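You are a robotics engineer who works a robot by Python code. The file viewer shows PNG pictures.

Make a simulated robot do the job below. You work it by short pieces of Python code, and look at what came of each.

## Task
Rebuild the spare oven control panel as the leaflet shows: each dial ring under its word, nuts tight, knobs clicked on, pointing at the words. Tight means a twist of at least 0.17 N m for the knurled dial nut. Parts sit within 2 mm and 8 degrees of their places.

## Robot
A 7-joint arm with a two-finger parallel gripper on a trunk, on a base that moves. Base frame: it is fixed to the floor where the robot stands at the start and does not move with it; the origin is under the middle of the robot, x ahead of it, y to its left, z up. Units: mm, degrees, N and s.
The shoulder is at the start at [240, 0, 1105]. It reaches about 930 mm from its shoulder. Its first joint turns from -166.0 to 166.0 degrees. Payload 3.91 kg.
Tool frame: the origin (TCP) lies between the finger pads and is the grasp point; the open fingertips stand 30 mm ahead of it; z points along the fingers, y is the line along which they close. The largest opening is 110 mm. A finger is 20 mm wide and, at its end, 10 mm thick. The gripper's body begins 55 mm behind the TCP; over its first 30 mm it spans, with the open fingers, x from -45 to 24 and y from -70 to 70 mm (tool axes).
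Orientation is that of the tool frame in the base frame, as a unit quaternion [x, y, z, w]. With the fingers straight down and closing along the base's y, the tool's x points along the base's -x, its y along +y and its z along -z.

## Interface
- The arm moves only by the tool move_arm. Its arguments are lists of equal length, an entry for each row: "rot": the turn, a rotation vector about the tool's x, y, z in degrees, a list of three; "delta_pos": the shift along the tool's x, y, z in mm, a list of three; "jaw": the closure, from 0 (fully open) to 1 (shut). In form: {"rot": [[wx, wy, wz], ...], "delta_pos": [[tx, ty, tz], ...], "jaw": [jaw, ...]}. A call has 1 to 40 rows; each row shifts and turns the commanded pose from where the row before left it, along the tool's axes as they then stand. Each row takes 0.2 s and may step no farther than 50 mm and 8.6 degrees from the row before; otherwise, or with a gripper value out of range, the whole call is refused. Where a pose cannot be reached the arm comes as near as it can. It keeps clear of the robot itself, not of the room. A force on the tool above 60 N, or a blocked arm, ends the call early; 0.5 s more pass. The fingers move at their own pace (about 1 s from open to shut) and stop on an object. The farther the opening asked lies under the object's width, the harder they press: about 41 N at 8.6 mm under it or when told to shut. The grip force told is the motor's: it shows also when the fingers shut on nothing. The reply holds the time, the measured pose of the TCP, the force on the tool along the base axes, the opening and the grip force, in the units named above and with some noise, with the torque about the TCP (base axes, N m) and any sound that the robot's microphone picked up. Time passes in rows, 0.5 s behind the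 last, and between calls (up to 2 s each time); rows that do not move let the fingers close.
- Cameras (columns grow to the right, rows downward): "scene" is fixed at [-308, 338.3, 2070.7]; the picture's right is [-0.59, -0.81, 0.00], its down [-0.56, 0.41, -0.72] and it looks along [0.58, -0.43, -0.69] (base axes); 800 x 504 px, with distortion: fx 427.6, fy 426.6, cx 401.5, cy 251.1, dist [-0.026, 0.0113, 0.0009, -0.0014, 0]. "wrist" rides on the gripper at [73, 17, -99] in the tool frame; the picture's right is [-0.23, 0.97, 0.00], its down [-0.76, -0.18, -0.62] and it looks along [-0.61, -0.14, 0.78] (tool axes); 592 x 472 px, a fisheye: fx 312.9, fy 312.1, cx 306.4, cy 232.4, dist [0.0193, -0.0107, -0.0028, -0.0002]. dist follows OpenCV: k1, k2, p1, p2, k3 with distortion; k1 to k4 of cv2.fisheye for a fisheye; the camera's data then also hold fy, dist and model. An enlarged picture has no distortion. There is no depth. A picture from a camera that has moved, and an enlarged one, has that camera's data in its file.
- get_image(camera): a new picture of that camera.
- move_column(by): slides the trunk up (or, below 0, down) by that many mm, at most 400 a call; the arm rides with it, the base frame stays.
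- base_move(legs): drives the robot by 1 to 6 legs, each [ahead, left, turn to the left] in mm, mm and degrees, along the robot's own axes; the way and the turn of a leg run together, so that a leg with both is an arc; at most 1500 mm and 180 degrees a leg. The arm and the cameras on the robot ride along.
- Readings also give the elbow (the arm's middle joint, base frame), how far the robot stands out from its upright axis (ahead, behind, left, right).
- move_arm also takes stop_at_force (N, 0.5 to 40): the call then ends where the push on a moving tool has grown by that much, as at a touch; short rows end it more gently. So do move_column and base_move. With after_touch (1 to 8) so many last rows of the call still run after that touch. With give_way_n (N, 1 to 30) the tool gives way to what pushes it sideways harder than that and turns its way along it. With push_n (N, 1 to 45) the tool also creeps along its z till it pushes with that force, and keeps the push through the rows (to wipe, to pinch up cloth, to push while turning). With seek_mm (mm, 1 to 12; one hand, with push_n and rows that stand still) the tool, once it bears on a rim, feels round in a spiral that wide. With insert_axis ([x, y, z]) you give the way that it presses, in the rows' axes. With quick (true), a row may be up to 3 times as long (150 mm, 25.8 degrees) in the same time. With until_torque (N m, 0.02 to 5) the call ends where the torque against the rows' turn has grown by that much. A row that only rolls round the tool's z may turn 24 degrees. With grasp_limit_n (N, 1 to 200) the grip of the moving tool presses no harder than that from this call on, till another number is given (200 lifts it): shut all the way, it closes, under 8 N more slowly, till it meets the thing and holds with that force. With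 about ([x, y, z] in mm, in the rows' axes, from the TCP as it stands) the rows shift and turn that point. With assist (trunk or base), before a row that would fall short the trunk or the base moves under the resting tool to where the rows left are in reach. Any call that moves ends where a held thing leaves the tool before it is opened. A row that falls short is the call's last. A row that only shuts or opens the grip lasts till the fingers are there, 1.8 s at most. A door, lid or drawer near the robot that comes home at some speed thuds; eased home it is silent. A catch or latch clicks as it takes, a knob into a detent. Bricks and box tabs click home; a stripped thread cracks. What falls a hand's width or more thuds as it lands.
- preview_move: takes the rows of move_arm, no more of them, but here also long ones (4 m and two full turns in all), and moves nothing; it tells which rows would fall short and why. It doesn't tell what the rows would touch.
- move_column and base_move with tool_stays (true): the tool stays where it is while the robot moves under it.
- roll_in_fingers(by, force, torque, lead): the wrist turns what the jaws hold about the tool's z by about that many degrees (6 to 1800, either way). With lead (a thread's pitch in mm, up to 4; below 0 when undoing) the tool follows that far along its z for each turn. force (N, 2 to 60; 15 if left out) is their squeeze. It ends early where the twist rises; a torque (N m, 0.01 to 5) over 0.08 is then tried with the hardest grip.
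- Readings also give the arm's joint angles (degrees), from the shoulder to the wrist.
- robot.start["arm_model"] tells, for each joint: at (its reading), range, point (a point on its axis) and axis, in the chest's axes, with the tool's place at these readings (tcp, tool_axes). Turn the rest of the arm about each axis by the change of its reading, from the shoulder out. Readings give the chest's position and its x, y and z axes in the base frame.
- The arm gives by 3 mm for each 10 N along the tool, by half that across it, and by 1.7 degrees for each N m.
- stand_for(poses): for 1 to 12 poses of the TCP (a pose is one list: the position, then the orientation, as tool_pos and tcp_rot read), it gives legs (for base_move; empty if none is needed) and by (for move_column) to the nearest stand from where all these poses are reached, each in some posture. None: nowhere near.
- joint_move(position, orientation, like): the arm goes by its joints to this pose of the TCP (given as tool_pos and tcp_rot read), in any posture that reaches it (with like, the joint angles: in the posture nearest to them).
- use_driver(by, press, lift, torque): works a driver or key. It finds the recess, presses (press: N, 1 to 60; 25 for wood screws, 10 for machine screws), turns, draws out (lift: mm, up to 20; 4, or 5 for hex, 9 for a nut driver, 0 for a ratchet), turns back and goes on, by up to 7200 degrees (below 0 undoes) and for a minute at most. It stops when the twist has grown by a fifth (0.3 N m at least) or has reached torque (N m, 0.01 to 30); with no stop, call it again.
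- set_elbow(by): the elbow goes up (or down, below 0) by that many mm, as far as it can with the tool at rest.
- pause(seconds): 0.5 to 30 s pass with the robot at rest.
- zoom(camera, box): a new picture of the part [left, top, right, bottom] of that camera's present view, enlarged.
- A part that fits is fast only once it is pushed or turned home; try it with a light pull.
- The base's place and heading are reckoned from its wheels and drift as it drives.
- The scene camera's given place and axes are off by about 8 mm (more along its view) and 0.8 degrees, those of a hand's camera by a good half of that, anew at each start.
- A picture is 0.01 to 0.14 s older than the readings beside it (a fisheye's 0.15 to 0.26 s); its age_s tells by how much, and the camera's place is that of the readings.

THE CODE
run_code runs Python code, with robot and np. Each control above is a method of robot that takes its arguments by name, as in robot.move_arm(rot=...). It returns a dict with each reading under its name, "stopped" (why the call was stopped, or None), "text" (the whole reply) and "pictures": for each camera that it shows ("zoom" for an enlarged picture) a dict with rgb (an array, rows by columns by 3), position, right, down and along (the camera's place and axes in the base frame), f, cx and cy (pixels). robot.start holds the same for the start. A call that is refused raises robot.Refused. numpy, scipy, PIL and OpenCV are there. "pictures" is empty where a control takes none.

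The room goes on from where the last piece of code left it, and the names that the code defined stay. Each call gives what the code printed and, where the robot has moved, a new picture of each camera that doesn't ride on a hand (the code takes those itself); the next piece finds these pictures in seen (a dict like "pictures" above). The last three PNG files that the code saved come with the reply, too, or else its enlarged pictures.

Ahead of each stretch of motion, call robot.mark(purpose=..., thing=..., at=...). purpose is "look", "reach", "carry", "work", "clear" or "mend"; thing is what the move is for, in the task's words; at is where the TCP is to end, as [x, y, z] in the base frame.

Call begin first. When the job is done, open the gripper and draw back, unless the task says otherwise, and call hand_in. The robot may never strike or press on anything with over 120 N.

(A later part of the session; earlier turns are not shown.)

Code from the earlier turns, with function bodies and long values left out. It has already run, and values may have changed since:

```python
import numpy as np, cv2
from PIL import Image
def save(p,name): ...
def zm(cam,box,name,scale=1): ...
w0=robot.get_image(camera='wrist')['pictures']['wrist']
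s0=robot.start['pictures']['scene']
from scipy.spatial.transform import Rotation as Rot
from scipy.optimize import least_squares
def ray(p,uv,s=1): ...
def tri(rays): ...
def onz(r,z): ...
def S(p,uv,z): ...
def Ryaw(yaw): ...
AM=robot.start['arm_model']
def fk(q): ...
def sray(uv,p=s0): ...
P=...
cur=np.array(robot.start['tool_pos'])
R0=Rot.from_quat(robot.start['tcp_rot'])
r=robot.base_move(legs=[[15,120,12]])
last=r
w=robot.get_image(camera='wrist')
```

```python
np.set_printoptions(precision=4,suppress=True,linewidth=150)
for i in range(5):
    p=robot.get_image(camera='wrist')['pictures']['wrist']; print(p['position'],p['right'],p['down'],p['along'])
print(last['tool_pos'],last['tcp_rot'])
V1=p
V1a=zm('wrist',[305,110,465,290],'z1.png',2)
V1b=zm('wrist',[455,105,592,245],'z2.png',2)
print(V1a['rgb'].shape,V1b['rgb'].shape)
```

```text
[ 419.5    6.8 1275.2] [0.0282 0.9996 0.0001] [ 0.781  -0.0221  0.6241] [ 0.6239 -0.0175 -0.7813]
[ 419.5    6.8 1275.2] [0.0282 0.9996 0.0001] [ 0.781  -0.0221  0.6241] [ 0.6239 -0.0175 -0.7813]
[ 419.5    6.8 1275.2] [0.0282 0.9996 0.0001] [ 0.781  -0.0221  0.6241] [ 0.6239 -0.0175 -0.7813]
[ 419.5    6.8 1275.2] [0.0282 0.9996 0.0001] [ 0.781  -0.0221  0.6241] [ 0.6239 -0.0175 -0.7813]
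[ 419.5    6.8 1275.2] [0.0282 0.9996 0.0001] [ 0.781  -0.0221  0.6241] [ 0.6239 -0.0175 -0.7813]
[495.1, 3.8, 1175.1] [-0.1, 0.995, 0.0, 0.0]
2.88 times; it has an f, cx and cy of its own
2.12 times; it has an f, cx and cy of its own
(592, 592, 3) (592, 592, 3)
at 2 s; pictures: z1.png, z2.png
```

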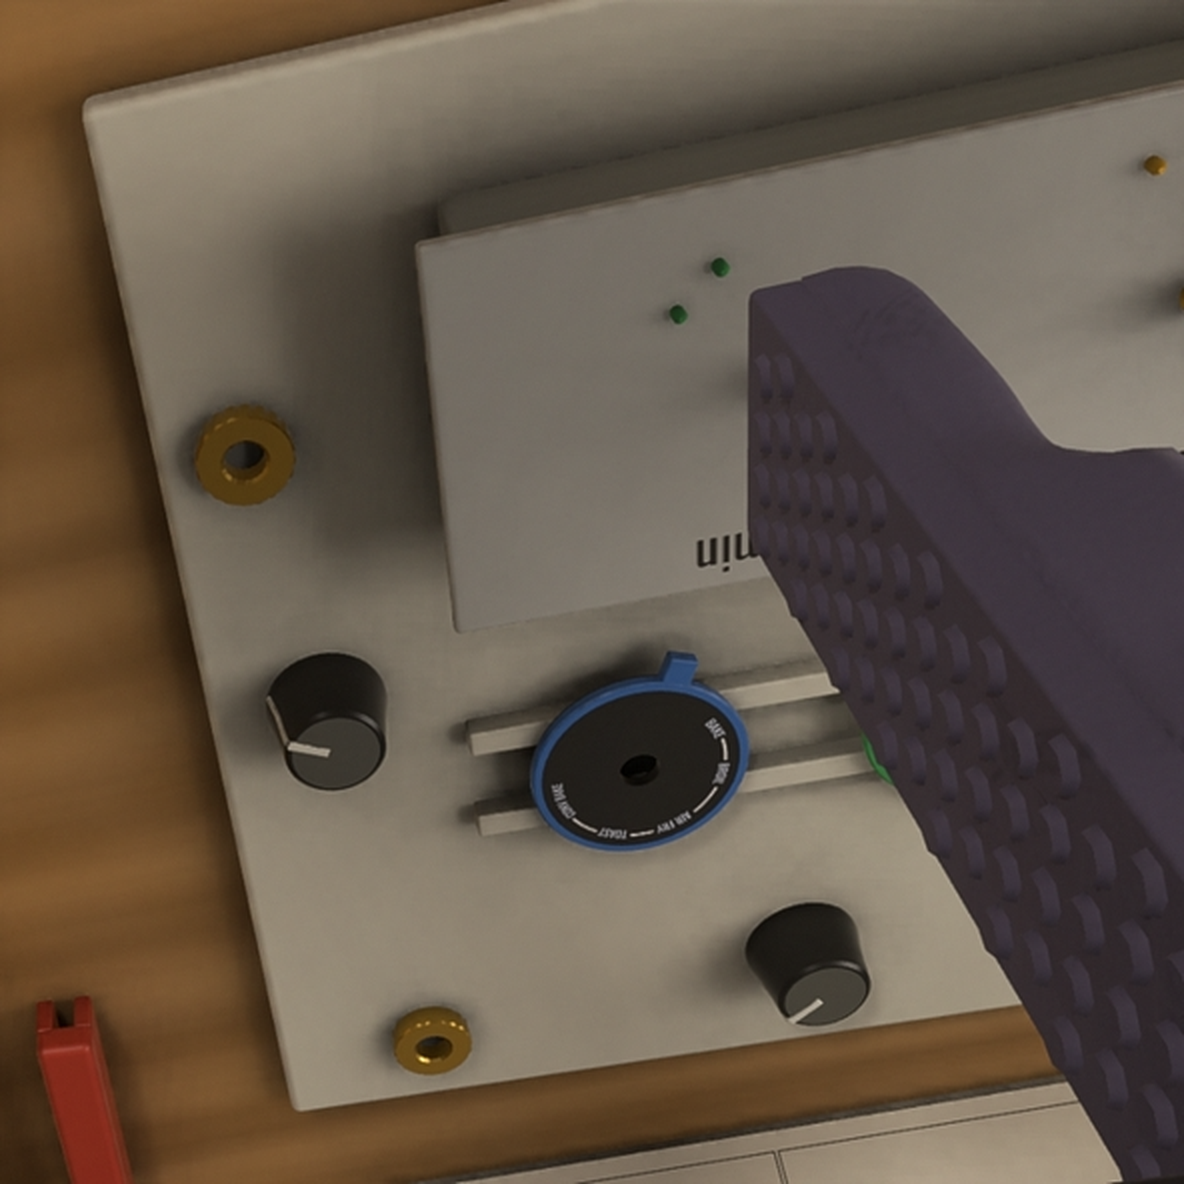

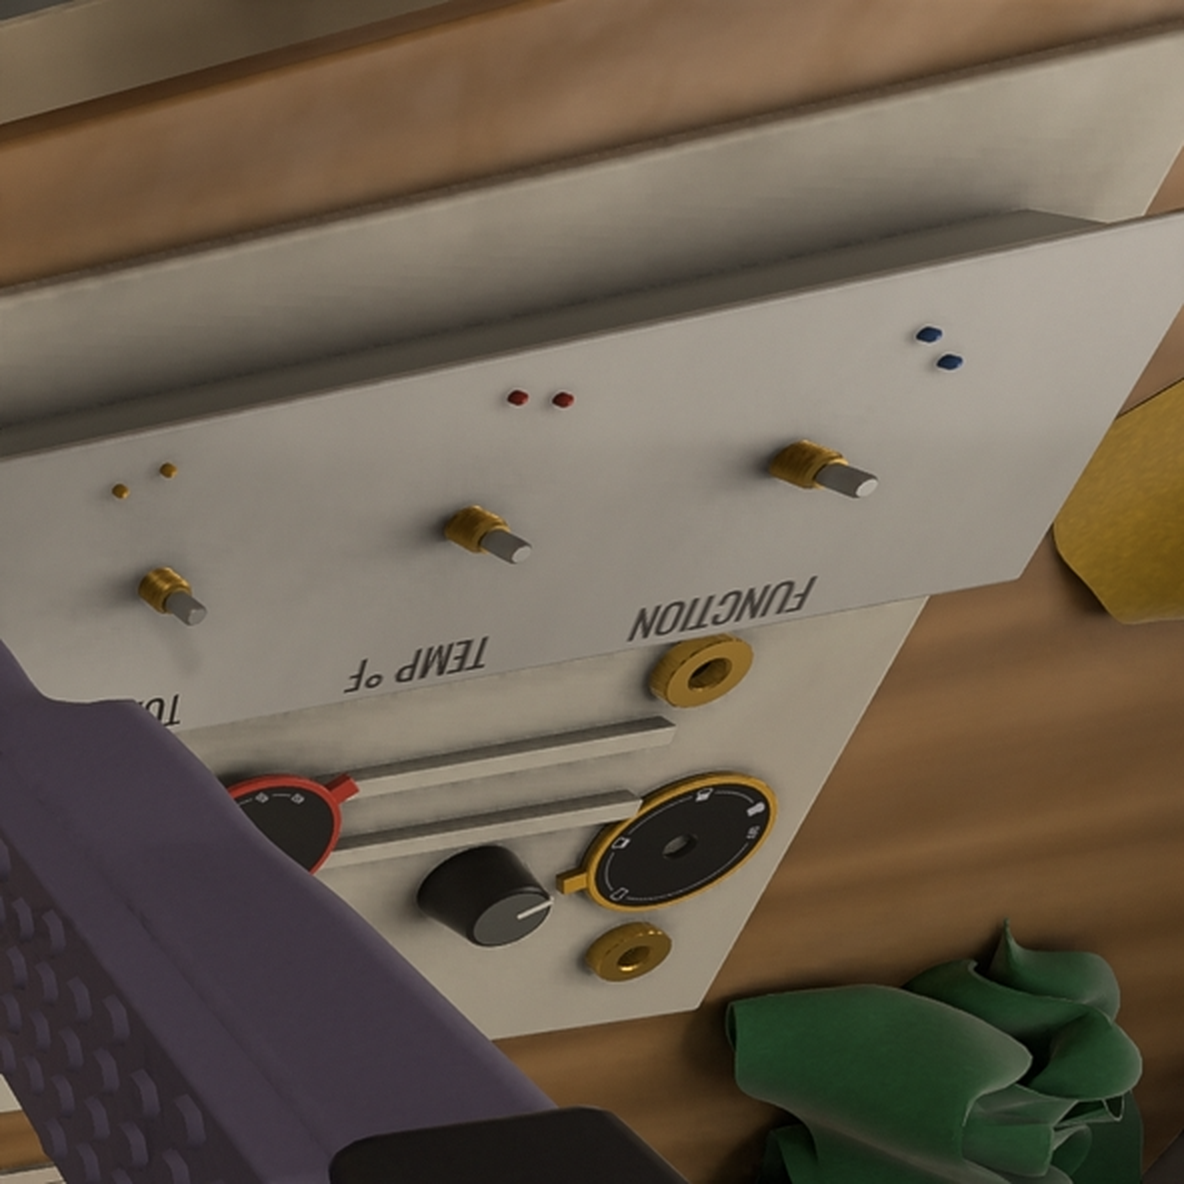

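```python
np.set_printoptions(precision=2,suppress=True,linewidth=150)
tc0=np.array([73,17,-99.])
_h=np.array([73,17,0])/np.hypot(73,17); _t=np.radians(38.58)
_r=np.array([-_h[1],_h[0],0]); _a=-_h*np.sin(_t)+np.array([0,0,np.cos(_t)]); _d=np.cross(_a,_r)
Rc0=np.c_[_r,_d,_a]
HE=np.zeros(6)  # mount correction: translation (tool axes), rotvec deg (camera axes)
def toolpose(p):
    Rc=Rot.from_matrix(np.c_[p['right'],p['down'],p['along']]).as_matrix()
    Rt=Rc@Rc0.T
    return np.array(p['position'])-Rt@tc0, Rt
def campose(p,he=None):
    he=HE if he is None else he
    t,Rt=toolpose(p)
    return t+Rt@(tc0+he[:3]), Rt@Rc0@Rot.from_rotvec(np.radians(he[3:])).as_matrix()
def yaw_of(Rt): return np.degrees(np.arctan2(-Rt[1,0],-Rt[0,0]))
def now():
    p=robot.get_image(camera='wrist')['pictures']['wrist']; t,R=toolpose(p); return t,R,p
def proj(p,X,he=None):
    o,R=campose(p,he); c=(np.atleast_2d(X)-o)@R
    if p.get('model')=='fisheye':
        r=np.hypot(c[:,0],c[:,1]); th=np.arctan2(r,c[:,2]); k=p['dist']
        td=th*(1+k[0]*th**2+k[1]*th**4+k[2]*th**6+k[3]*th**8)
        return np.c_[p['cx']+p['f']*td*c[:,0]/r, p['cy']+p['fy']*td*c[:,1]/r]
    return np.c_[p['cx']+p['f']*c[:,0]/c[:,2],p['cy']+p['f']*c[:,1]/c[:,2]]
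def wray(p,uv,s=1,he=None):
    o,R=campose(p,he); u=(uv[0]+0.5)/s-0.5; v=(uv[1]+0.5)/s-0.5
    d=R@np.array([(u-p['cx'])/p['f'],(v-p['cy'])/p['f'],1]); return o,d/np.linalg.norm(d)
def zat(X,half,full=None,minpx=20):
    full=full or now()[2]
    uv=proj(full,X)[0]; dist=np.linalg.norm(np.array(X)-campose(full)[0])
    h=max(minpx,313*half/dist)
    box=[int(round(max(0,uv[0]-h))),int(round(max(0,uv[1]-h))),int(round(min(592,uv[0]+h))),int(round(min(472,uv[1]+h)))]
    if not(5<uv[0]<587 and 5<uv[1]<335): return None
    try: return robot.zoom(camera='wrist',box=box)['pictures']['zoom']
    except robot.Refused as e: print('refused',e); return None
def sheet(ims,name,cols=3,size=None):
    ims=[(i['rgb'] if isinstance(i,dict) else i) for i in ims if i is not None]
    if size: ims=[cv2.resize(i,(size,int(size*i.shape[0]/i.shape[1])),interpolation=cv2.INTER_CUBIC if size>i.shape[1] else cv2.INTER_AREA) for i in ims]
    H=max(i.shape[0] for i in ims);W=max(i.shape[1] for i in ims);cols=min(cols,len(ims));rows=-(-len(ims)//cols)
    out=np.zeros((rows*H,cols*W,3),np.uint8)
    for k,i in enumerate(ims): out[k//cols*H:k//cols*H+i.shape[0],k%cols*W:k%cols*W+i.shape[1]]=i
    Image.fromarray(out).save(name)
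JAW=0.0
def jw(width): return float(np.clip(1-width/110,0,1))
def plan(pts,yaw,jaw=None,step=38,rstep=7,nmin=2,start=None,jfrac=0.7):
    t,R=start or now()[:2]
    ctrl=np.array([t]+[np.array(p,float) for p in pts])
    s=np.linspace(0,1,400)
    from math import comb
    n=len(ctrl)-1
    B=sum(comb(n,i)*np.outer((1-s)**(n-i)*s**i,ctrl[i]) for i in range(n+1))
    al=np.r_[0,np.cumsum(np.linalg.norm(np.diff(B,axis=0),axis=1))]
    Ra=Rot.from_matrix(R); Rb=Ryaw(yaw) if np.isscalar(yaw) else yaw
    rv=(Ra.inv()*Rb).as_rotvec(); ang=np.degrees(np.linalg.norm(rv))
    N=max(nmin,int(np.ceil(max(al[-1]/step,ang/rstep)*1.2)))
    u=np.arange(1,N+1)/N; e=u-0.35*np.sin(2*np.pi*u)/(2*np.pi)
    rows=dict(rot=[],delta_pos=[],jaw=[]); pp=t; Rp=Ra; j1=JAW if jaw is None else jaw
    for k in range(N):
        p=np.array([np.interp(e[k]*al[-1],al,B[:,i]) for i in range(3)]); Rk=Ra*Rot.from_rotvec(rv*e[k])
        rows['delta_pos'].append([float(x) for x in Rp.inv().apply(p-pp)]); rows['rot'].append([float(x) for x in np.degrees((Rp.inv()*Rk).as_rotvec())]); rows['jaw'].append(j1)
        pp=p;Rp=Rk
    return rows
def brief(r):
    t,R,_=now()
    print('stop:',r['stopped'],'| cam-tool',t,'yaw %.2f'%yaw_of(R),'tilt',np.degrees(R[:2,2]),'| read',r['tool_pos'],'F',r['force'],'T',r['ft_torque'],'w',r['grip_width'],r['grip_force'],'q',r['joint angles'])
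    known={'stopped','text','clock','tool_pos','tcp_rot','force','ft_torque','grip_width','grip_force','joint angles','elbow','trunk travel left (down, up)','robot x, y, heading','stands out','chest position','chest axes','pictures'}
    for k in r:
        if k not in known: print('   ',k,':',r[k])
def go(pts,yaw,jaw=None,step=38,rstep=7,nmin=2,**kw):
    global JAW,last
    rows=plan(pts,yaw,jaw,step,rstep,nmin)
    pv=robot.preview_move(**rows)['text']
    if 'every row is in reach' not in pv: raise RuntimeError(pv)
    last=robot.move_arm(**rows,**kw); JAW=rows['jaw'][-1]; brief(last); return last
print(now()[0],yaw_of(now()[1]))
# landmark zooms
LM={'tF':([580,432,881],40),'tT':([594,350,881],40),'tO':([610,270,880],40),'tM':([628,190,880],40),
'sF':([528,430,890],35),'sT':([540,343,890],35),'sO':([558,255,890],35),'sM':([583,168,890],35),
'blue':([725,174,850],42),'green':([708,262,850],42),'red':([690,350,850],42),'yellow':([695,512,843],42),
'nA':([742,523,846],25),'nB':([623,477,846],25),'nC':([838,130,846],25),'nD':([635,45,846],25),
'k1':([712,448,852],28),'k2':([775,361,852],28),'k3':([803,239,852],28),'k4':([706,87,852],28)}
VIEWS=[]
def survey(keys=None):
    full=now()[2]; v={'full':full}
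    for k in (keys or LM):
        z=zat(LM[k][0],LM[k][1],full)
        if z is not None: v[k]=z
    VIEWS.append(v); return v
v=survey(); sheet([v[k] for k in v if k!='full'],'v0.png',5,300)
robot.mark(purpose='reach',thing='blue FUNCTION dial ring',at=[725,174,876])
r=go([[625,150,1030]],3,jw(110))
print(r['pictures'].keys())
v=survey(); sheet([v[k] for k in v if k!='full'],'v1.png',5,300); save(v['full'],'w.png'); print(v.keys())
```

```text
[ 494.49    4.7  1176.25] 11.493554736446441
stop: None | cam-tool [ 629.41  149.55 1029.62] yaw 2.83 tilt [ 0.15 -0.1 ] | read [629.2, 151.1, 1029.9] F [0.2, -0.6, -0.3] T [-0.05, -0.02, 0.01] w 110.0 0.1 q [78.4, 107.2, -78.2, 121.6, -69.4, 90.6, -126.2]
    joints allow a turn about the tool's z of : [50.0, -50.0]
dict_keys([])
dict_keys(['full', 'tT', 'tO', 'tM', 'sO', 'sM', 'blue', 'green', 'red', 'nC', 'nD', 'k1', 'k2', 'k3', 'k4'])
at 4 s; pictures: scene, v0.png, v1.png, w.png
```

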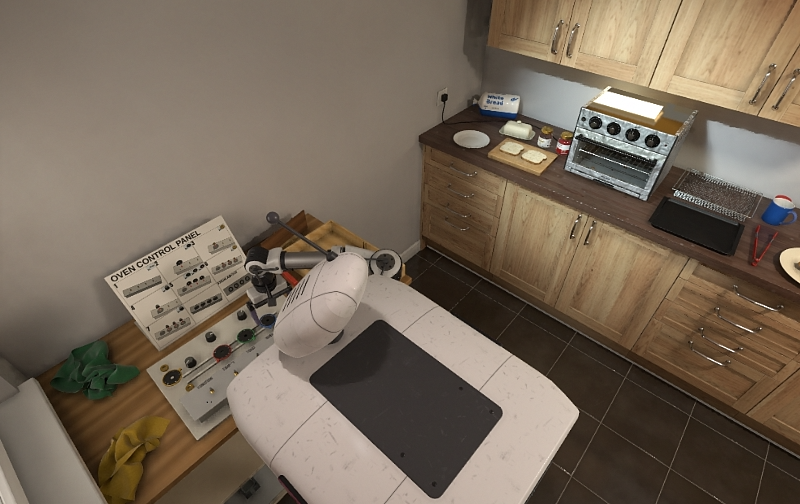

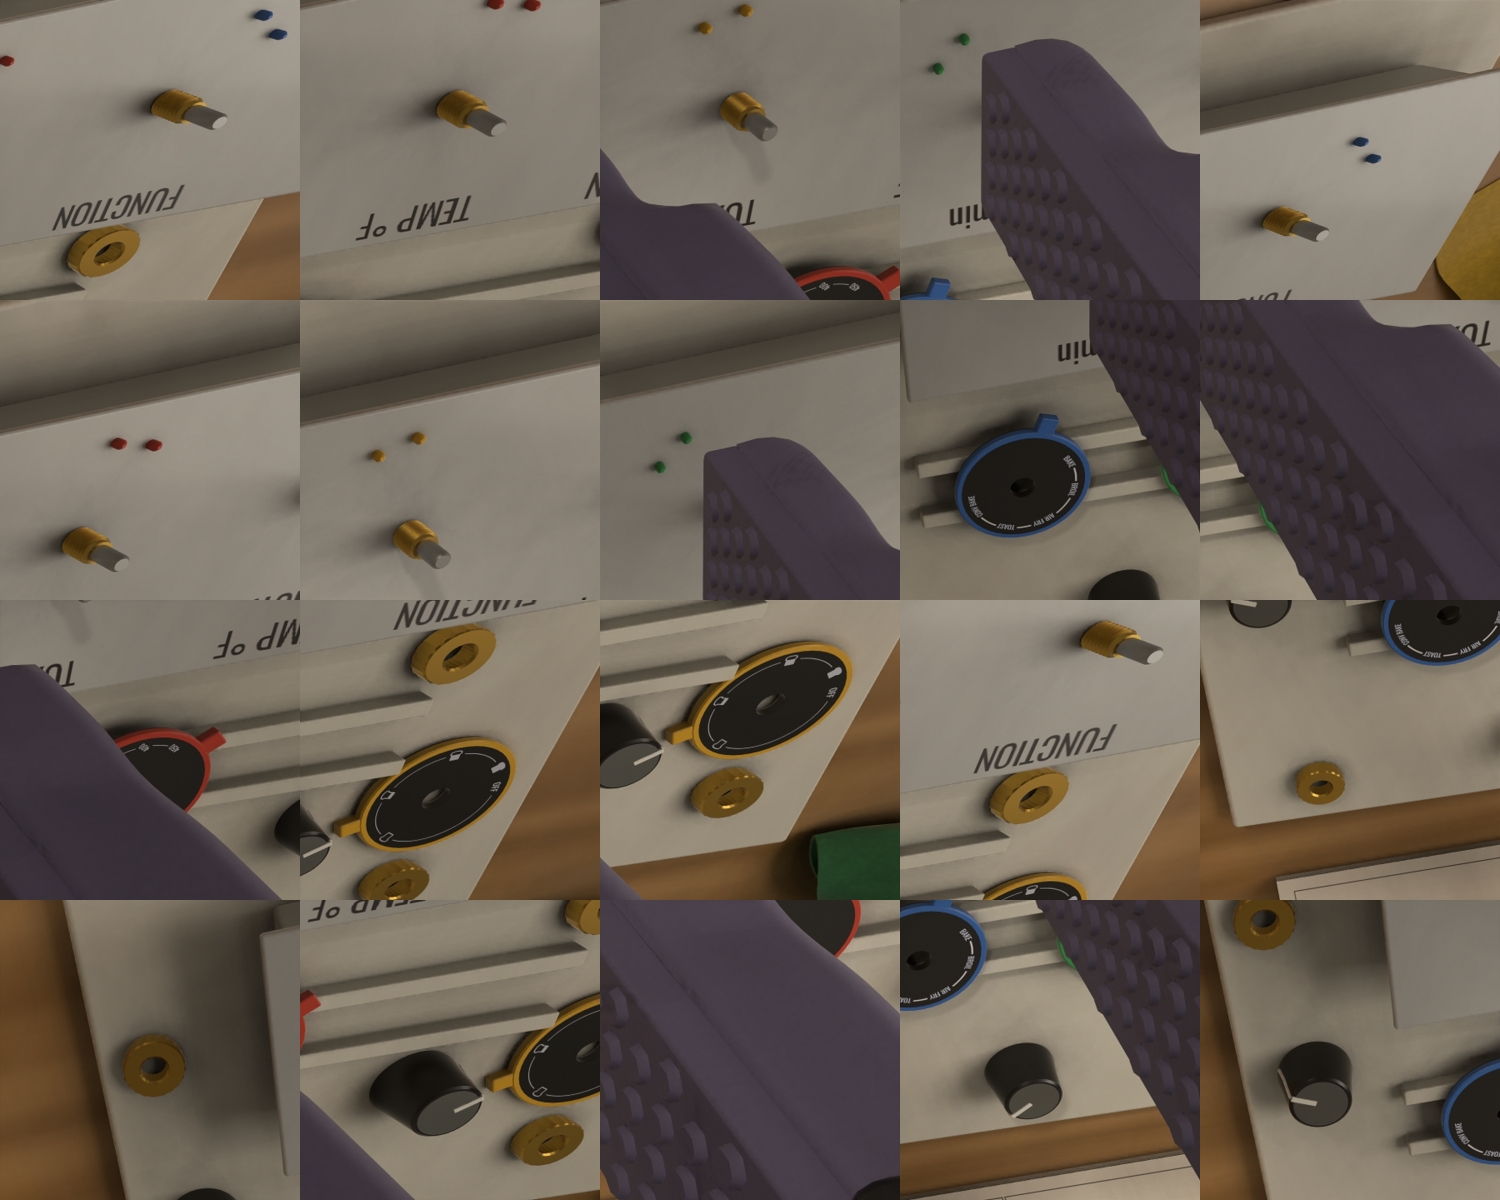

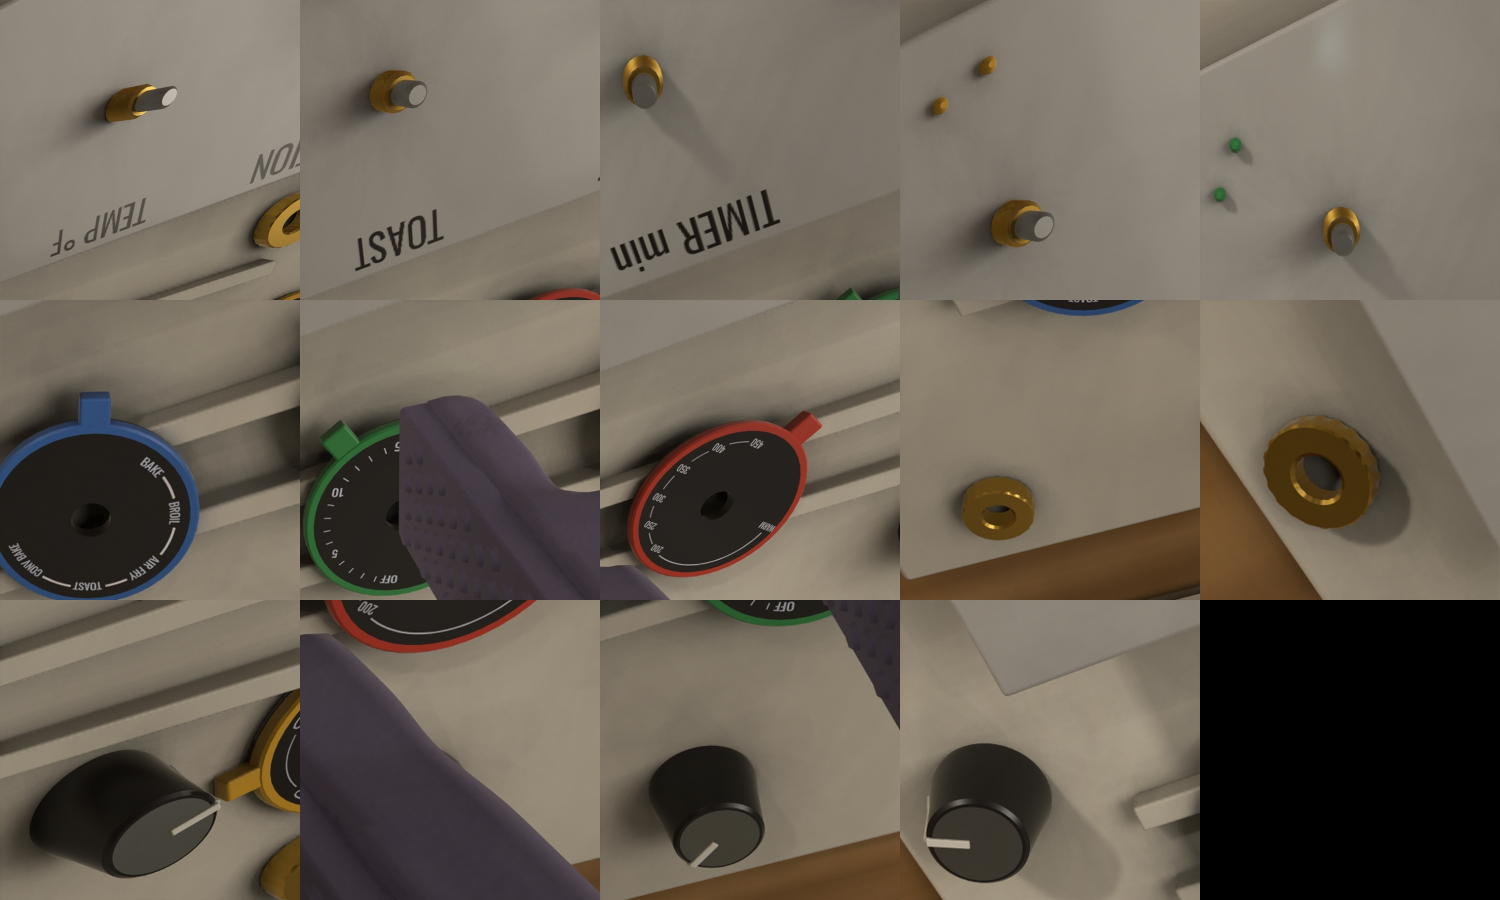

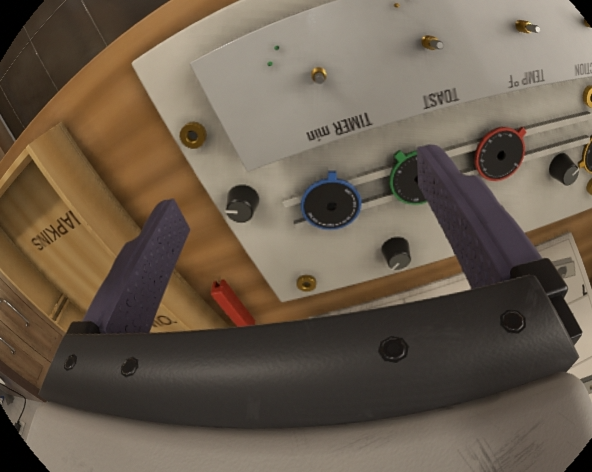

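```python
v0,v1=VIEWS
def sh(v,k,uv,size=300): 
    return wray(v[k],(uv[0]%size,uv[1]%size),size/v[k]['rgb'].shape[1])
print([v1[k]['rgb'].shape for k in v1])
pp={'gp1':(('sM',(660,467)),('sM',(1220,194))),'gp2':(('sM',(686,438)),('sM',(1235,145))),
'yp1':(('sO',(378,456)),('sO',(940,105))),'yp2':(('sO',(418,438)),('sO',(988,65))),
'toast':(('sO',(444,561)),('sO',(1044,225))),'temp':(('tT',(500,129)),('tT',(169,96))),
'blue':(('blue',(1022,487)),('blue',(91,520))),'nC':(('nC',(1321,785)),('nC',(998,516))),'nD':(('nD',(154,1068)),('nD',(1317,478))),
'k3':(('k3',(1035,1097)),('k3',(718,840))),'k4':(('k4',(1321,1103)),('k4',(977,845))),'k1':(('k1',(449,1112)),('k1',(163,836)))}
for k,(a,b) in pp.items(): print(k,*tri([sh(v0,*a),sh(v1,*b)]))
print(last['text'])
```

```text
[(472, 592, 3), (592, 592, 3), (592, 592, 3), (592, 592, 3), (592, 592, 3), (592, 592, 3), (592, 592, 3), (592, 592, 3), (592, 592, 3), (592, 592, 3), (592, 592, 3), (592, 592, 3), (592, 592, 3), (592, 592, 3), (592, 592, 3)]
gp1 [580.79 133.25 905.32] [0.23, 0.23]
gp2 [570.6  140.08 905.55] [0.29, 0.29]
yp1 [551.59 224.62 905.19] [0.21, 0.21]
yp2 [546.28 236.01 904.53] [0.19, 0.19]
toast [578.84 244.82 927.53] [0.37, 0.37]
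temp [563.78 325.59 926.76] [0.49, 0.49]
blue [726.61 156.61 876.16] [0.42, 0.42]
nC [838.77 111.61 872.  ] [1.02, 1.02]
nD [630.88  44.51 870.93] [0.51, 0.51]
k3 [798.66 220.22 892.62] [1.4, 1.4]
k4 [709.16  70.26 888.31] [0.54, 0.54]
k1 [727.05 444.88 874.33] [0.13, 0.13]
clock: 4.1
tool_pos: [629.2, 151.1, 1029.9]
tcp_rot: [-0.026, 1.0, 0.0, 0.001]
force: [0.2, -0.6, -0.3]
ft_torque: [-0.05, -0.02, 0.01]
grip_width: 110.0
grip_force: 0.1
joint angles: [78.4, 107.2, -78.2, 121.6, -69.4, 90.6, -126.2]
elbow: [404.0, -132.8, 1217.2]
joints allow a turn about the tool's z of: [50.0, -50.0]
trunk travel left (down, up): [-620.0, 63.0]
robot x, y, heading: [1.0, 121.4, 11.6]
stands out: [671.0, 340.0, 340.0, 403.0]
chest position: [138.2, 147.9, 1104.1]
chest axes: [[0.9799, 0.1997, 0.0001], [-0.1997, 0.9799, 0.0001], [-0.0001, -0.0001, 1.0]]
at 4 s; pictures: none, as the robot has not moved
```

```python
def ortho(p,C,half=40,res=0.1,he=None):
    # top view: picture up = +x, picture left = +y
    n=int(2*half/res); g=(np.arange(n)-(n-1)/2)*res
    U,V=np.meshgrid(g,g); X=np.c_[C[0]-V.ravel(),C[1]-U.ravel(),np.full(n*n,C[2])]
    uv=proj(p,X,he).astype(np.float32).reshape(n,n,2)
    return cv2.remap(p['rgb'],uv[...,0],uv[...,1],cv2.INTER_CUBIC)
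def o2w(uv,C,half=40,res=0.1):
    n=int(2*half/res); return np.array([C[0]-(uv[1]-(n-1)/2)*res,C[1]-(uv[0]-(n-1)/2)*res,C[2]])
C=[726.6,156.6,876.2]
sheet([ortho(v0['blue'],C,45,0.15),ortho(v1['blue'],C,45,0.15),ortho(v0['tF'],[548,406,903],45,0.15),ortho(v1['sM'],[595,164,903],45,0.15)],'z1.png',2)
```

```text
at 4 s; pictures: z1.png
```

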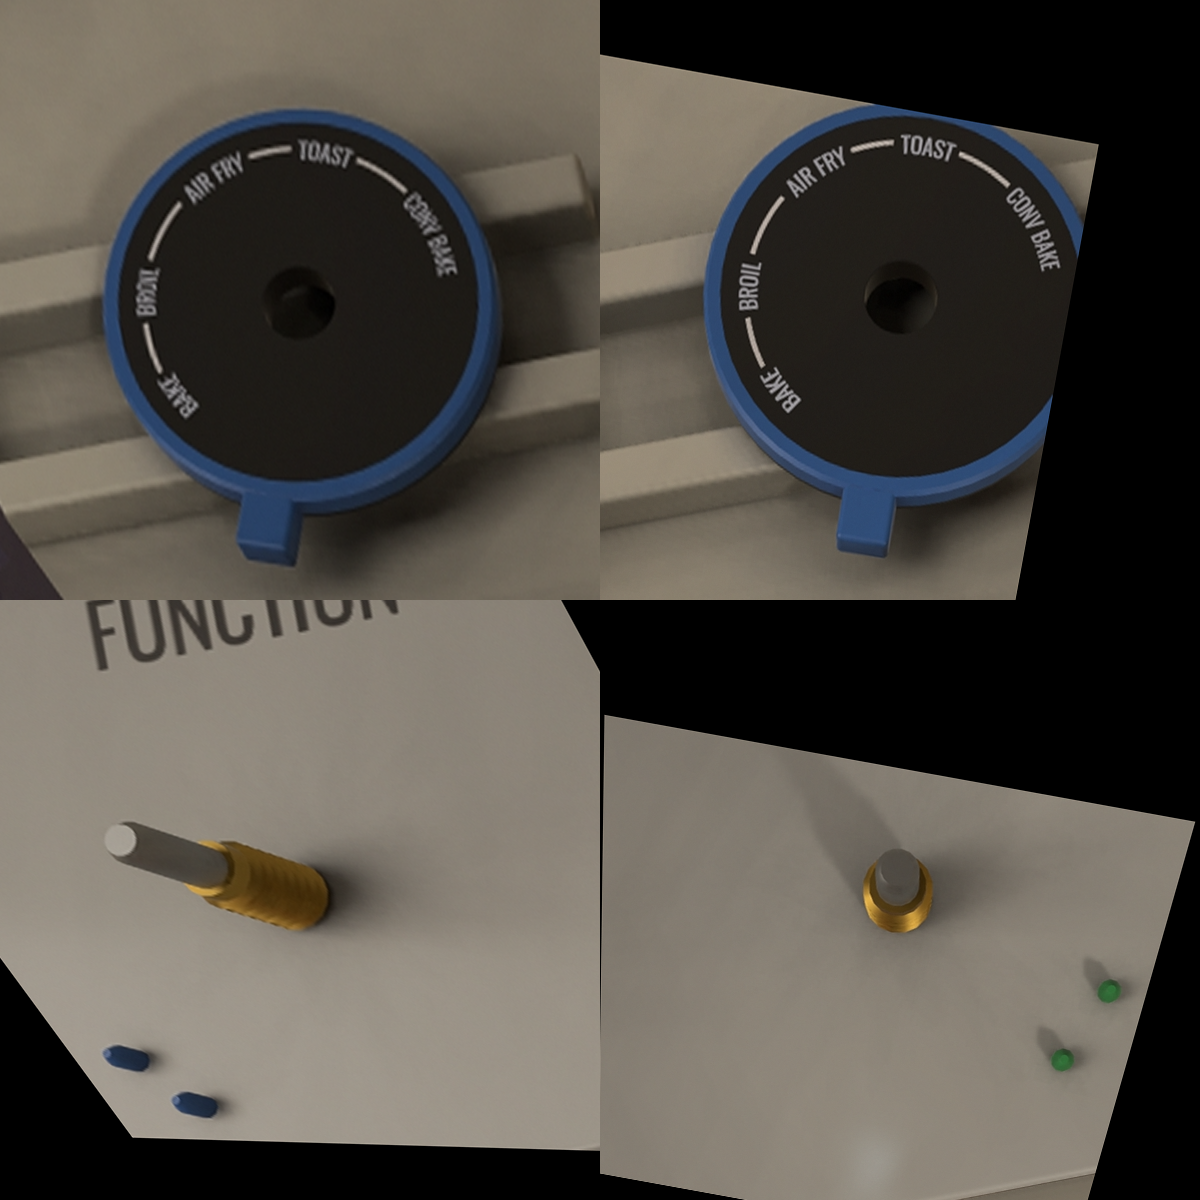

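```python
LM={'tF':([591,415,903],32),'tT':([606,334,903],32),'tO':([622,254,903],32),'tM':([637,173,903],36),
'sF':([536,415,910],30),'sT':([548,330,910],30),'sO':([565,238,910],30),'sM':([586,152,910],30),
'blue':([724,157,876],44),'green':([708,244,876],44),'red':([690,333,876],44),'yellow':([697,498,867],44),
'nA':([745,508,870],22),'nB':([627,462,870],22),'nC':([839,112,870],22),'nD':([631,44.5,870],22),
'k1':([716,432,880],26),'k2':([772,343,880],26),'k3':([801,220,880],26),'k4':([709,70,880],26)}
v1b=survey()
robot.mark(purpose='reach',thing='blue FUNCTION dial ring',at=[726.6,156.6,903])
r=go([[715,157,1010],[726.6,156.6,945]],-8,jw(76))
v2=survey(); sheet([v2[k] for k in v2 if k!='full'],'v1.png',4,400); save(v2['full'],'w.png'); print(v2.keys())
```

```text
stop: None | cam-tool [720.63 158.51 942.62] yaw -7.88 tilt [-0.03  0.09] | read [720.5, 157.9, 944.1] F [1.0, -0.3, -0.1] T [0.01, 0.01, 0.02] w 76.2 0.0 q [66.4, 101.5, -92.2, 106.8, -79.6, 84.6, -120.9]
    joints allow a turn about the tool's z of : [300.0, -50.0]
dict_keys(['full', 'blue', 'green', 'red', 'nC', 'nD', 'k2', 'k3', 'k4'])
at 6 s; pictures: scene, v1.png, w.png
```

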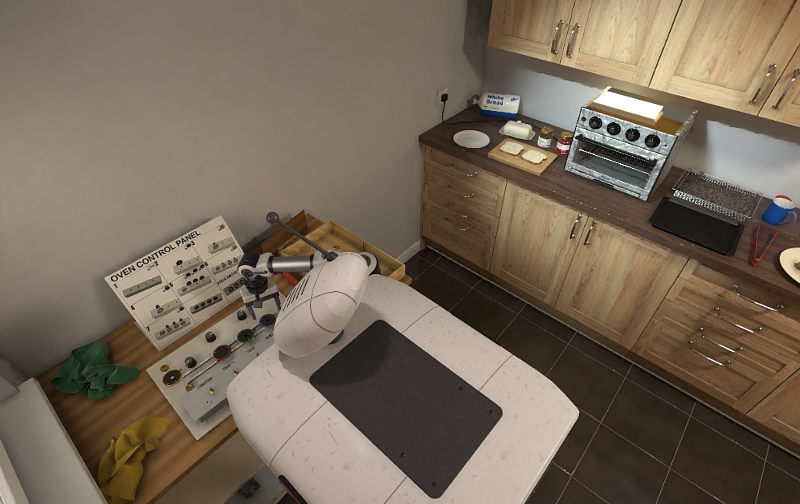

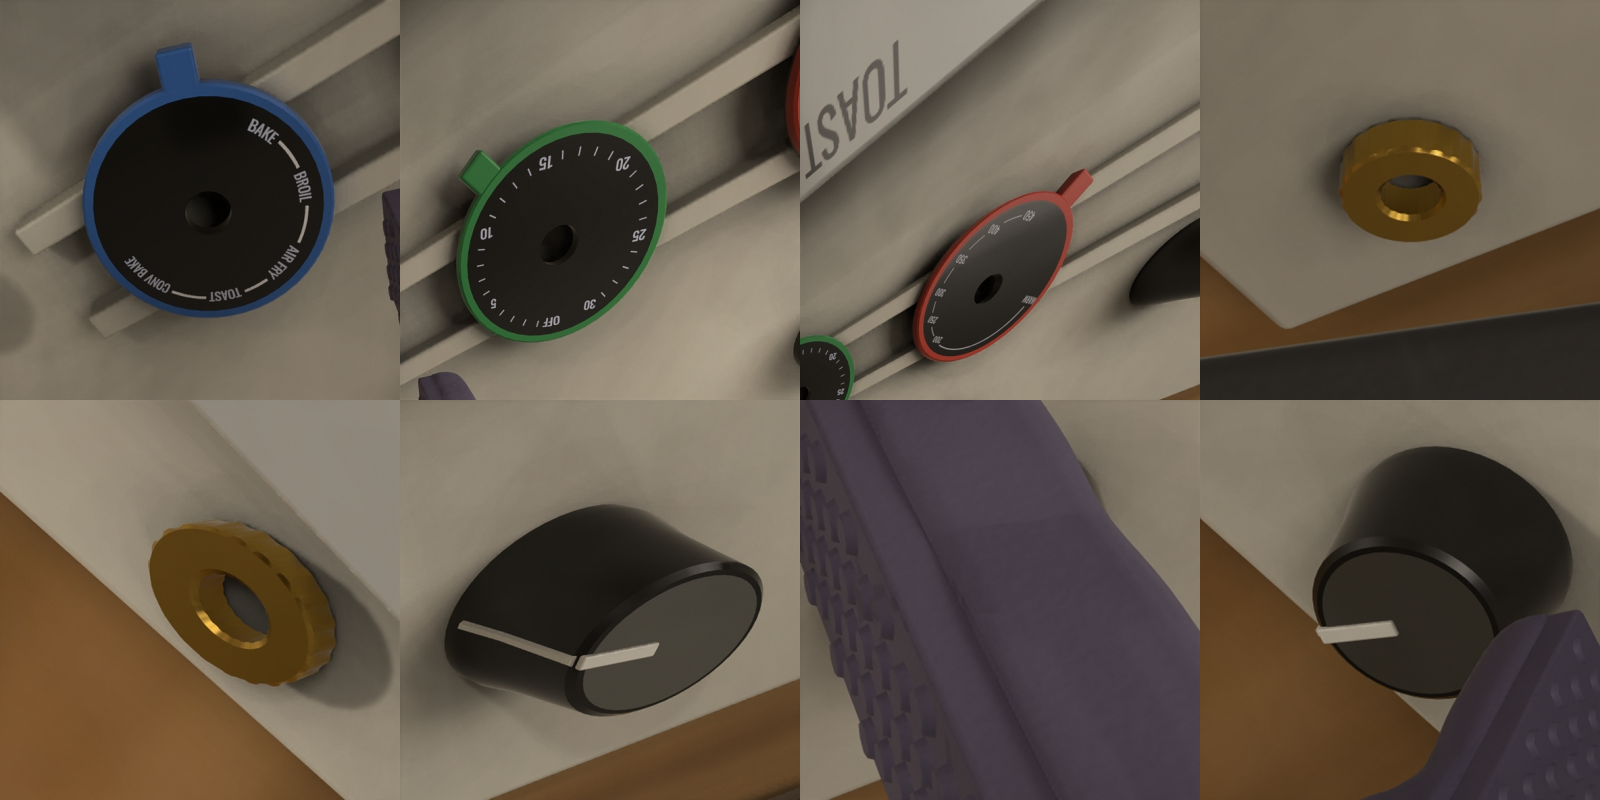

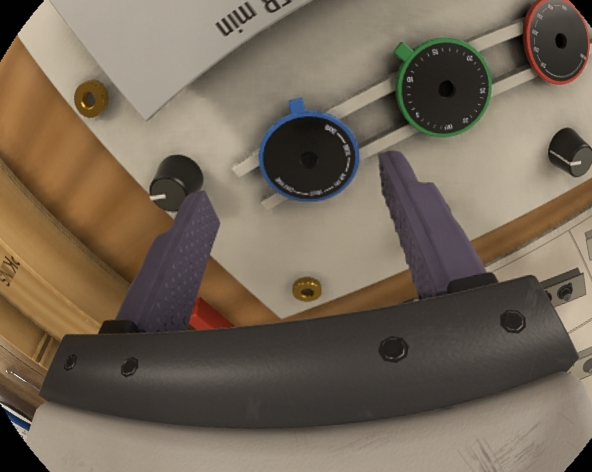

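```python
for v in VIEWS:
    t,R=toolpose(v['full']);print(t,yaw_of(R),np.degrees(R[:2,2]))
t,R,p=now();print(t,yaw_of(R),np.degrees(R[:2,2]))
print(last['text'])
def fkw(r):
    p,R,_,_=fk(r['joint angles']); A=np.array(r['chest axes']).T
    return np.array(r['chest position'])+A@p, yaw_of(A@R)
print(fkw(last))
```

```text
[ 494.49    4.7  1176.25] 11.493554736446441 [0.04 0.01]
[ 629.41  149.55 1029.62] 2.8325953238995862 [ 0.15 -0.1 ]
[ 629.41  149.55 1029.62] 2.8325953238995862 [ 0.15 -0.1 ]
[720.63 158.51 942.62] -7.879177787596075 [-0.03  0.09]
[720.63 158.51 942.62] -7.879177787596075 [-0.03  0.09]
clock: 5.7
tool_pos: [720.5, 157.9, 944.1]
tcp_rot: [0.069, 0.998, 0.001, 0.0]
force: [1.0, -0.3, -0.1]
ft_torque: [0.01, 0.01, 0.02]
grip_width: 76.2
grip_force: 0.0
joint angles: [66.4, 101.5, -92.2, 106.8, -79.6, 84.6, -120.9]
elbow: [465.7, -99.2, 1174.4]
joints allow a turn about the tool's z of: [300.0, -50.0]
trunk travel left (down, up): [-620.0, 63.0]
robot x, y, heading: [1.0, 121.4, 11.6]
stands out: [763.0, 340.0, 340.0, 383.0]
chest position: [138.2, 148.0, 1104.1]
chest axes: [[0.9798, 0.1998, 0.0001], [-0.1998, 0.9798, -0.0001], [-0.0001, 0.0, 1.0]]
(array([720.17, 157.64, 942.28]), np.float64(-7.891862977901411))
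at 6 s; pictures: none, as the robot has not moved
```

```python
def tipzooms(w,half=14):
    t,R,full=now()
    return [zat(t+R@np.array([0,s*w/2,27]),half,full) for s in (-1,1)]
TZ76=tipzooms(76.2); sheet(TZ76,'z1.png',2,888)
```

```text
at 6 s; pictures: z1.png
```

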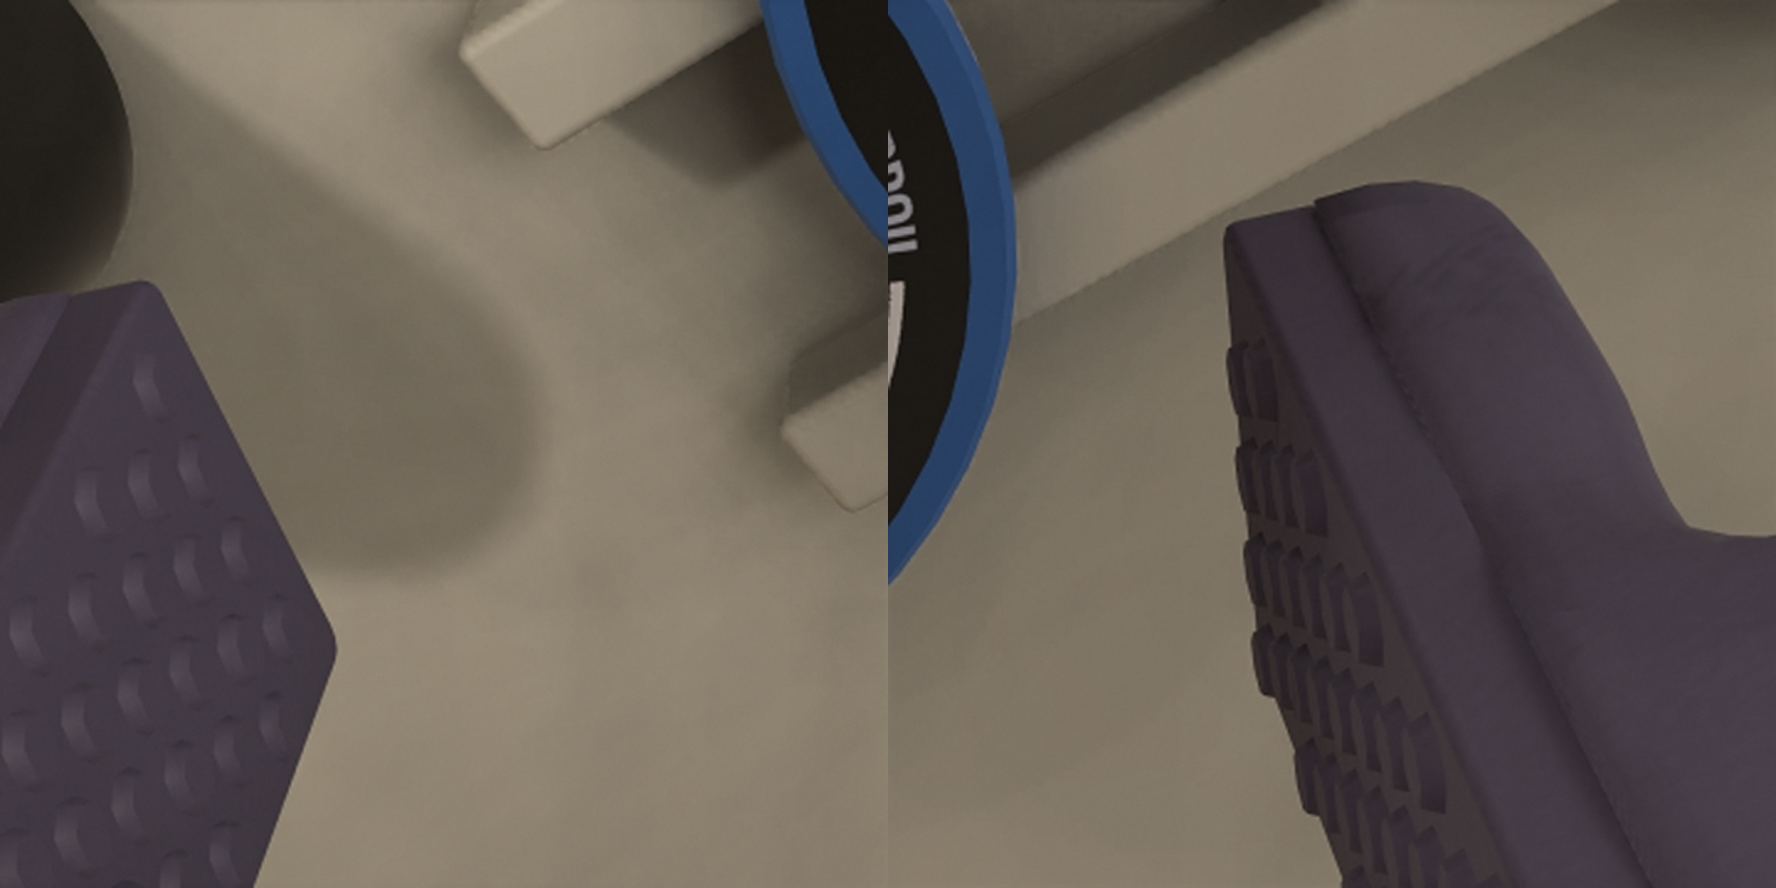

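```python
def ncoord(p,uv,s=1):
    return np.array([((uv[0]+0.5)/s-0.5-p['cx'])/p['f'],((uv[1]+0.5)/s-0.5-p['cy'])/p['f'],1])
def unit(v): return v/np.linalg.norm(v,axis=-1,keepdims=True)
FO=[(unit(ncoord(TZ76[0],(153,277),1.5)),(1,-1,76.2)),(unit(ncoord(TZ76[0],(340,648),1.5)),(-1,-1,76.2)),(unit(ncoord(TZ76[1],(334,226),1.5)),(1,1,76.2)),
    (unit(ncoord(V1a,(749,293),2)),(1,1,110)),(unit(ncoord(V1a,(749,541),2)),(-1,1,110))]
for d,(sx,sy,w) in FO:
    dd=Rc0@d; print((sx*10,sy*w/2),tc0+dd*(30-tc0[2])/dd[2])
def gray(i): return cv2.cvtColor(i,cv2.COLOR_RGB2GRAY).astype(np.float32)
def camdir(p,X):
    o,R=campose(p); return unit((np.array(X)-o)@R)
def tracks(pics,C,rad,rmin=0,half=40,res=0.1,n=14,search=5,thr=0.85):
    # pics: list of (view id, picture), first is the reference
    O=[gray(ortho(p,C,half,res)) for _,p in pics]; O=[cv2.GaussianBlur(o,(0,0),1.5) for o in O]
    N=O[0].shape[0]; yy,xx=np.mgrid[:N,:N]; rr=np.hypot(xx-N/2,yy-N/2)*res
    m=((rr<rad)&(rr>=rmin)&(cv2.erode((O[0]>3).astype(np.uint8),np.ones((61,61)))>0)).astype(np.uint8)
    pts=cv2.goodFeaturesToTrack(O[0],n,0.15,45,mask=m,blockSize=21)
    out=[];h=24;S_=int(search/res)
    for (u,v) in pts[:,0].astype(int):
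        T=O[0][v-h:v+h+1,u-h:u+h+1]; X=o2w((u,v),C,half,res); tr=[(pics[0][0],camdir(pics[0][1],X))]
        for (vid,p),o in zip(pics[1:],O[1:]):
            u0,v0_=max(0,u-h-S_),max(0,v-h-S_); W=o[v0_:v+h+S_+1,u0:u+h+S_+1]
            M=cv2.matchTemplate(W,T,cv2.TM_CCOEFF_NORMED); _,mx,_,(a,b)=cv2.minMaxLoc(M)
            if mx<thr or a in(0,M.shape[1]-1) or b in (0,M.shape[0]-1): continue
            da=0.5*(M[b,a-1]-M[b,a+1])/(M[b,a-1]-2*mx+M[b,a+1]); db=0.5*(M[b-1,a]-M[b+1,a])/(M[b-1,a]-2*mx+M[b+1,a])
            tr.append((vid,camdir(p,o2w((u0+a+da+h,v0_+b+db+h),C,half,res))))
        if len(tr)>1: out.append((X,tr))
    return out
POSE={0:toolpose(v0['full']),1:toolpose(v1['full']),2:toolpose(v2['full'])}
v2['tM']=zat([643,165,903],25); v2['tO']=v2['red']
TR=[]
for pics,C,rad,rmin in [([(2,v2['blue']),(1,v1b['blue']),(0,v0['blue'])],[726.6,156.6,876],24,15),([(2,v2['green']),(1,v1b['green'])],[708,244,876],24,15),([(1,v1b['red']),(2,v2['red']),(0,v0['red'])],[690,333,876],24,15),
   ([(1,v1b['tM']),(0,v0['tM'])]+([(2,v2['tM'])] if v2['tM'] else []),[637,173,903],26,0),([(1,v1b['tT']),(0,v0['tT'])],[606,334,903],20,0),([(1,v1b['tO']),(0,v0['tO']),(2,v2['tO'])],[622,254,903],18,0)]:
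    t_=tracks(pics,C,rad,rmin); print(C,len(t_),[len(x[1]) for x in t_]); TR+=t_
def BA(TR,POSE,FO,sp=0.4,sr=0.05,verbose=True):
    ids=sorted(POSE); ix={k:i for i,k in enumerate(ids)}
    obs=[(j,ix[vid],d) for j,(X,tr) in enumerate(TR) for vid,d in tr]
    J=np.array([o[0] for o in obs]);I=np.array([o[1] for o in obs]);D=np.array([o[2] for o in obs])
    T=np.array([POSE[k][0] for k in ids]);RR=np.array([POSE[k][1] for k in ids])
    def parts(x):
        he=x[:6];fp=x[6:9];dp=x[9:].reshape(-1,6)
        Rm=Rc0@Rot.from_rotvec(np.radians(he[3:])).as_matrix(); tc=tc0+he[:3]
        Rw=Rot.from_rotvec(np.radians(dp[:,3:])).as_matrix()@RR; o=(T+dp[:,:3]+Rw@tc)[I]; d=np.einsum('nij,nj->ni',(Rw@Rm)[I],D)
        M=np.eye(3)-d[:,:,None]*d[:,None,:]; A=np.zeros((len(TR),3,3));b=np.zeros((len(TR),3))
        wt=1/np.sum((np.array([t[0] for t in TR])[J]-o)**2,axis=1)
        np.add.at(A,J,M*wt[:,None,None]);np.add.at(b,J,np.einsum('nij,nj->ni',M,o)*wt[:,None])
        X=np.linalg.solve(A,b[...,None])[...,0]
        e=unit(X[J]-o)-d
        f=np.array([unit(np.array([sx*(10+fp[0]),sy*(w/2+fp[1]),30+fp[2]])-tc)-Rm@dd for dd,(sx,sy,w) in FO])
        return e,f,X,he,fp,dp
    def res(x):
        e,f,X,he,fp,dp=parts(x); e=e/3e-4; n=np.linalg.norm(e,axis=1,keepdims=True); e=e*np.sqrt(np.log1p(n**2/4)*4/(n**2+1e-12))
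        return np.r_[e.ravel(),f.ravel()/6e-4,he[:3]/4,he[3:]/0.45,fp/[0.5,0.5,0.3],(dp/([sp]*3+[sr]*3)).ravel()]
    s=least_squares(res,np.r_[HE,np.zeros(3+6*len(ids))]); e,f,X,he,fp,dp=parts(s.x)
    if verbose:
        sd=np.sqrt(np.diag(np.linalg.inv(s.jac.T@s.jac)))
        print('he',he,'sd',sd[:6],'fp',fp,'med err mrad',np.median(np.linalg.norm(e,axis=1))*1e3,'finger',np.linalg.norm(f,axis=1)*1e3)
        for k,d in zip(ids,dp): print(k,d)
    return he,X,dict(zip(ids,dp))
he,X,DP=BA(TR,POSE,FO)
print(np.c_[[t[0][2] for t in TR],X][::3])
```

```text
(10, -38.1) [ 10.11 -48.97  30.  ]
(-10, -38.1) [-11.2  -49.07  30.  ]
(10, 38.1) [ 9.9  35.61 30.  ]
(10, 55.0) [ 9.82 54.17 30.  ]
(-10, 55.0) [-11.77  54.22  30.  ]
[726.6, 156.6, 876] 7 [3, 3, 3, 3, 3, 3, 3]
[708, 244, 876] 4 [2, 2, 2, 2]
[690, 333, 876] 7 [3, 2, 2, 2, 2, 3, 2]
[637, 173, 903] 13 [3, 3, 3, 2, 3, 2, 2, 2, 2, 2, 2, 2, 2]
[606, 334, 903] 13 [2, 2, 2, 2, 2, 2, 2, 2, 2, 2, 2, 2, 2]
[622, 254, 903] 10 [2, 2, 3, 2, 2, 2, 2, 2, 3, 3]
he [-5.91  4.8  11.53 -0.01 -0.05 -0.19] sd [0.4  0.27 0.68 0.1  0.09 0.05] fp [-0.24  0.43 -0.06] med err mrad 0.03201932654023876 finger [0.3  0.48 0.21 0.21 0.54]
0 [ 0.39 -0.27  0.1   0.   -0.03 -0.04]
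1 [-0.7   0.8  -0.35 -0.02  0.06  0.03]
2 [ 0.3  -0.53  0.23  0.02 -0.04 -0.  ]
[[876.   752.37 174.   864.01]
 [876.   754.29 155.25 864.1 ]
 [876.   753.59 168.89 864.01]
 [876.   702.36 229.44 864.28]
 [876.   681.67 323.1  863.97]
 [876.   689.98 317.54 863.94]
 [903.   650.63 161.69 891.59]
 [903.   636.74 182.01 895.14]
 [903.   646.58 185.12 891.49]
 [903.   640.85 165.75 891.54]
 [903.   636.88 185.12 892.33]
 [903.   616.41 338.11 891.62]
 [903.   605.55 346.67 891.58]
 [903.   609.5  321.69 891.64]
 [903.   603.83 354.21 891.59]
 [903.   634.21 247.41 891.43]
 [903.   625.82 250.99 891.44]
 [903.   629.88 265.67 891.4 ]]
at 6 s; pictures: 130_zoom.png
```

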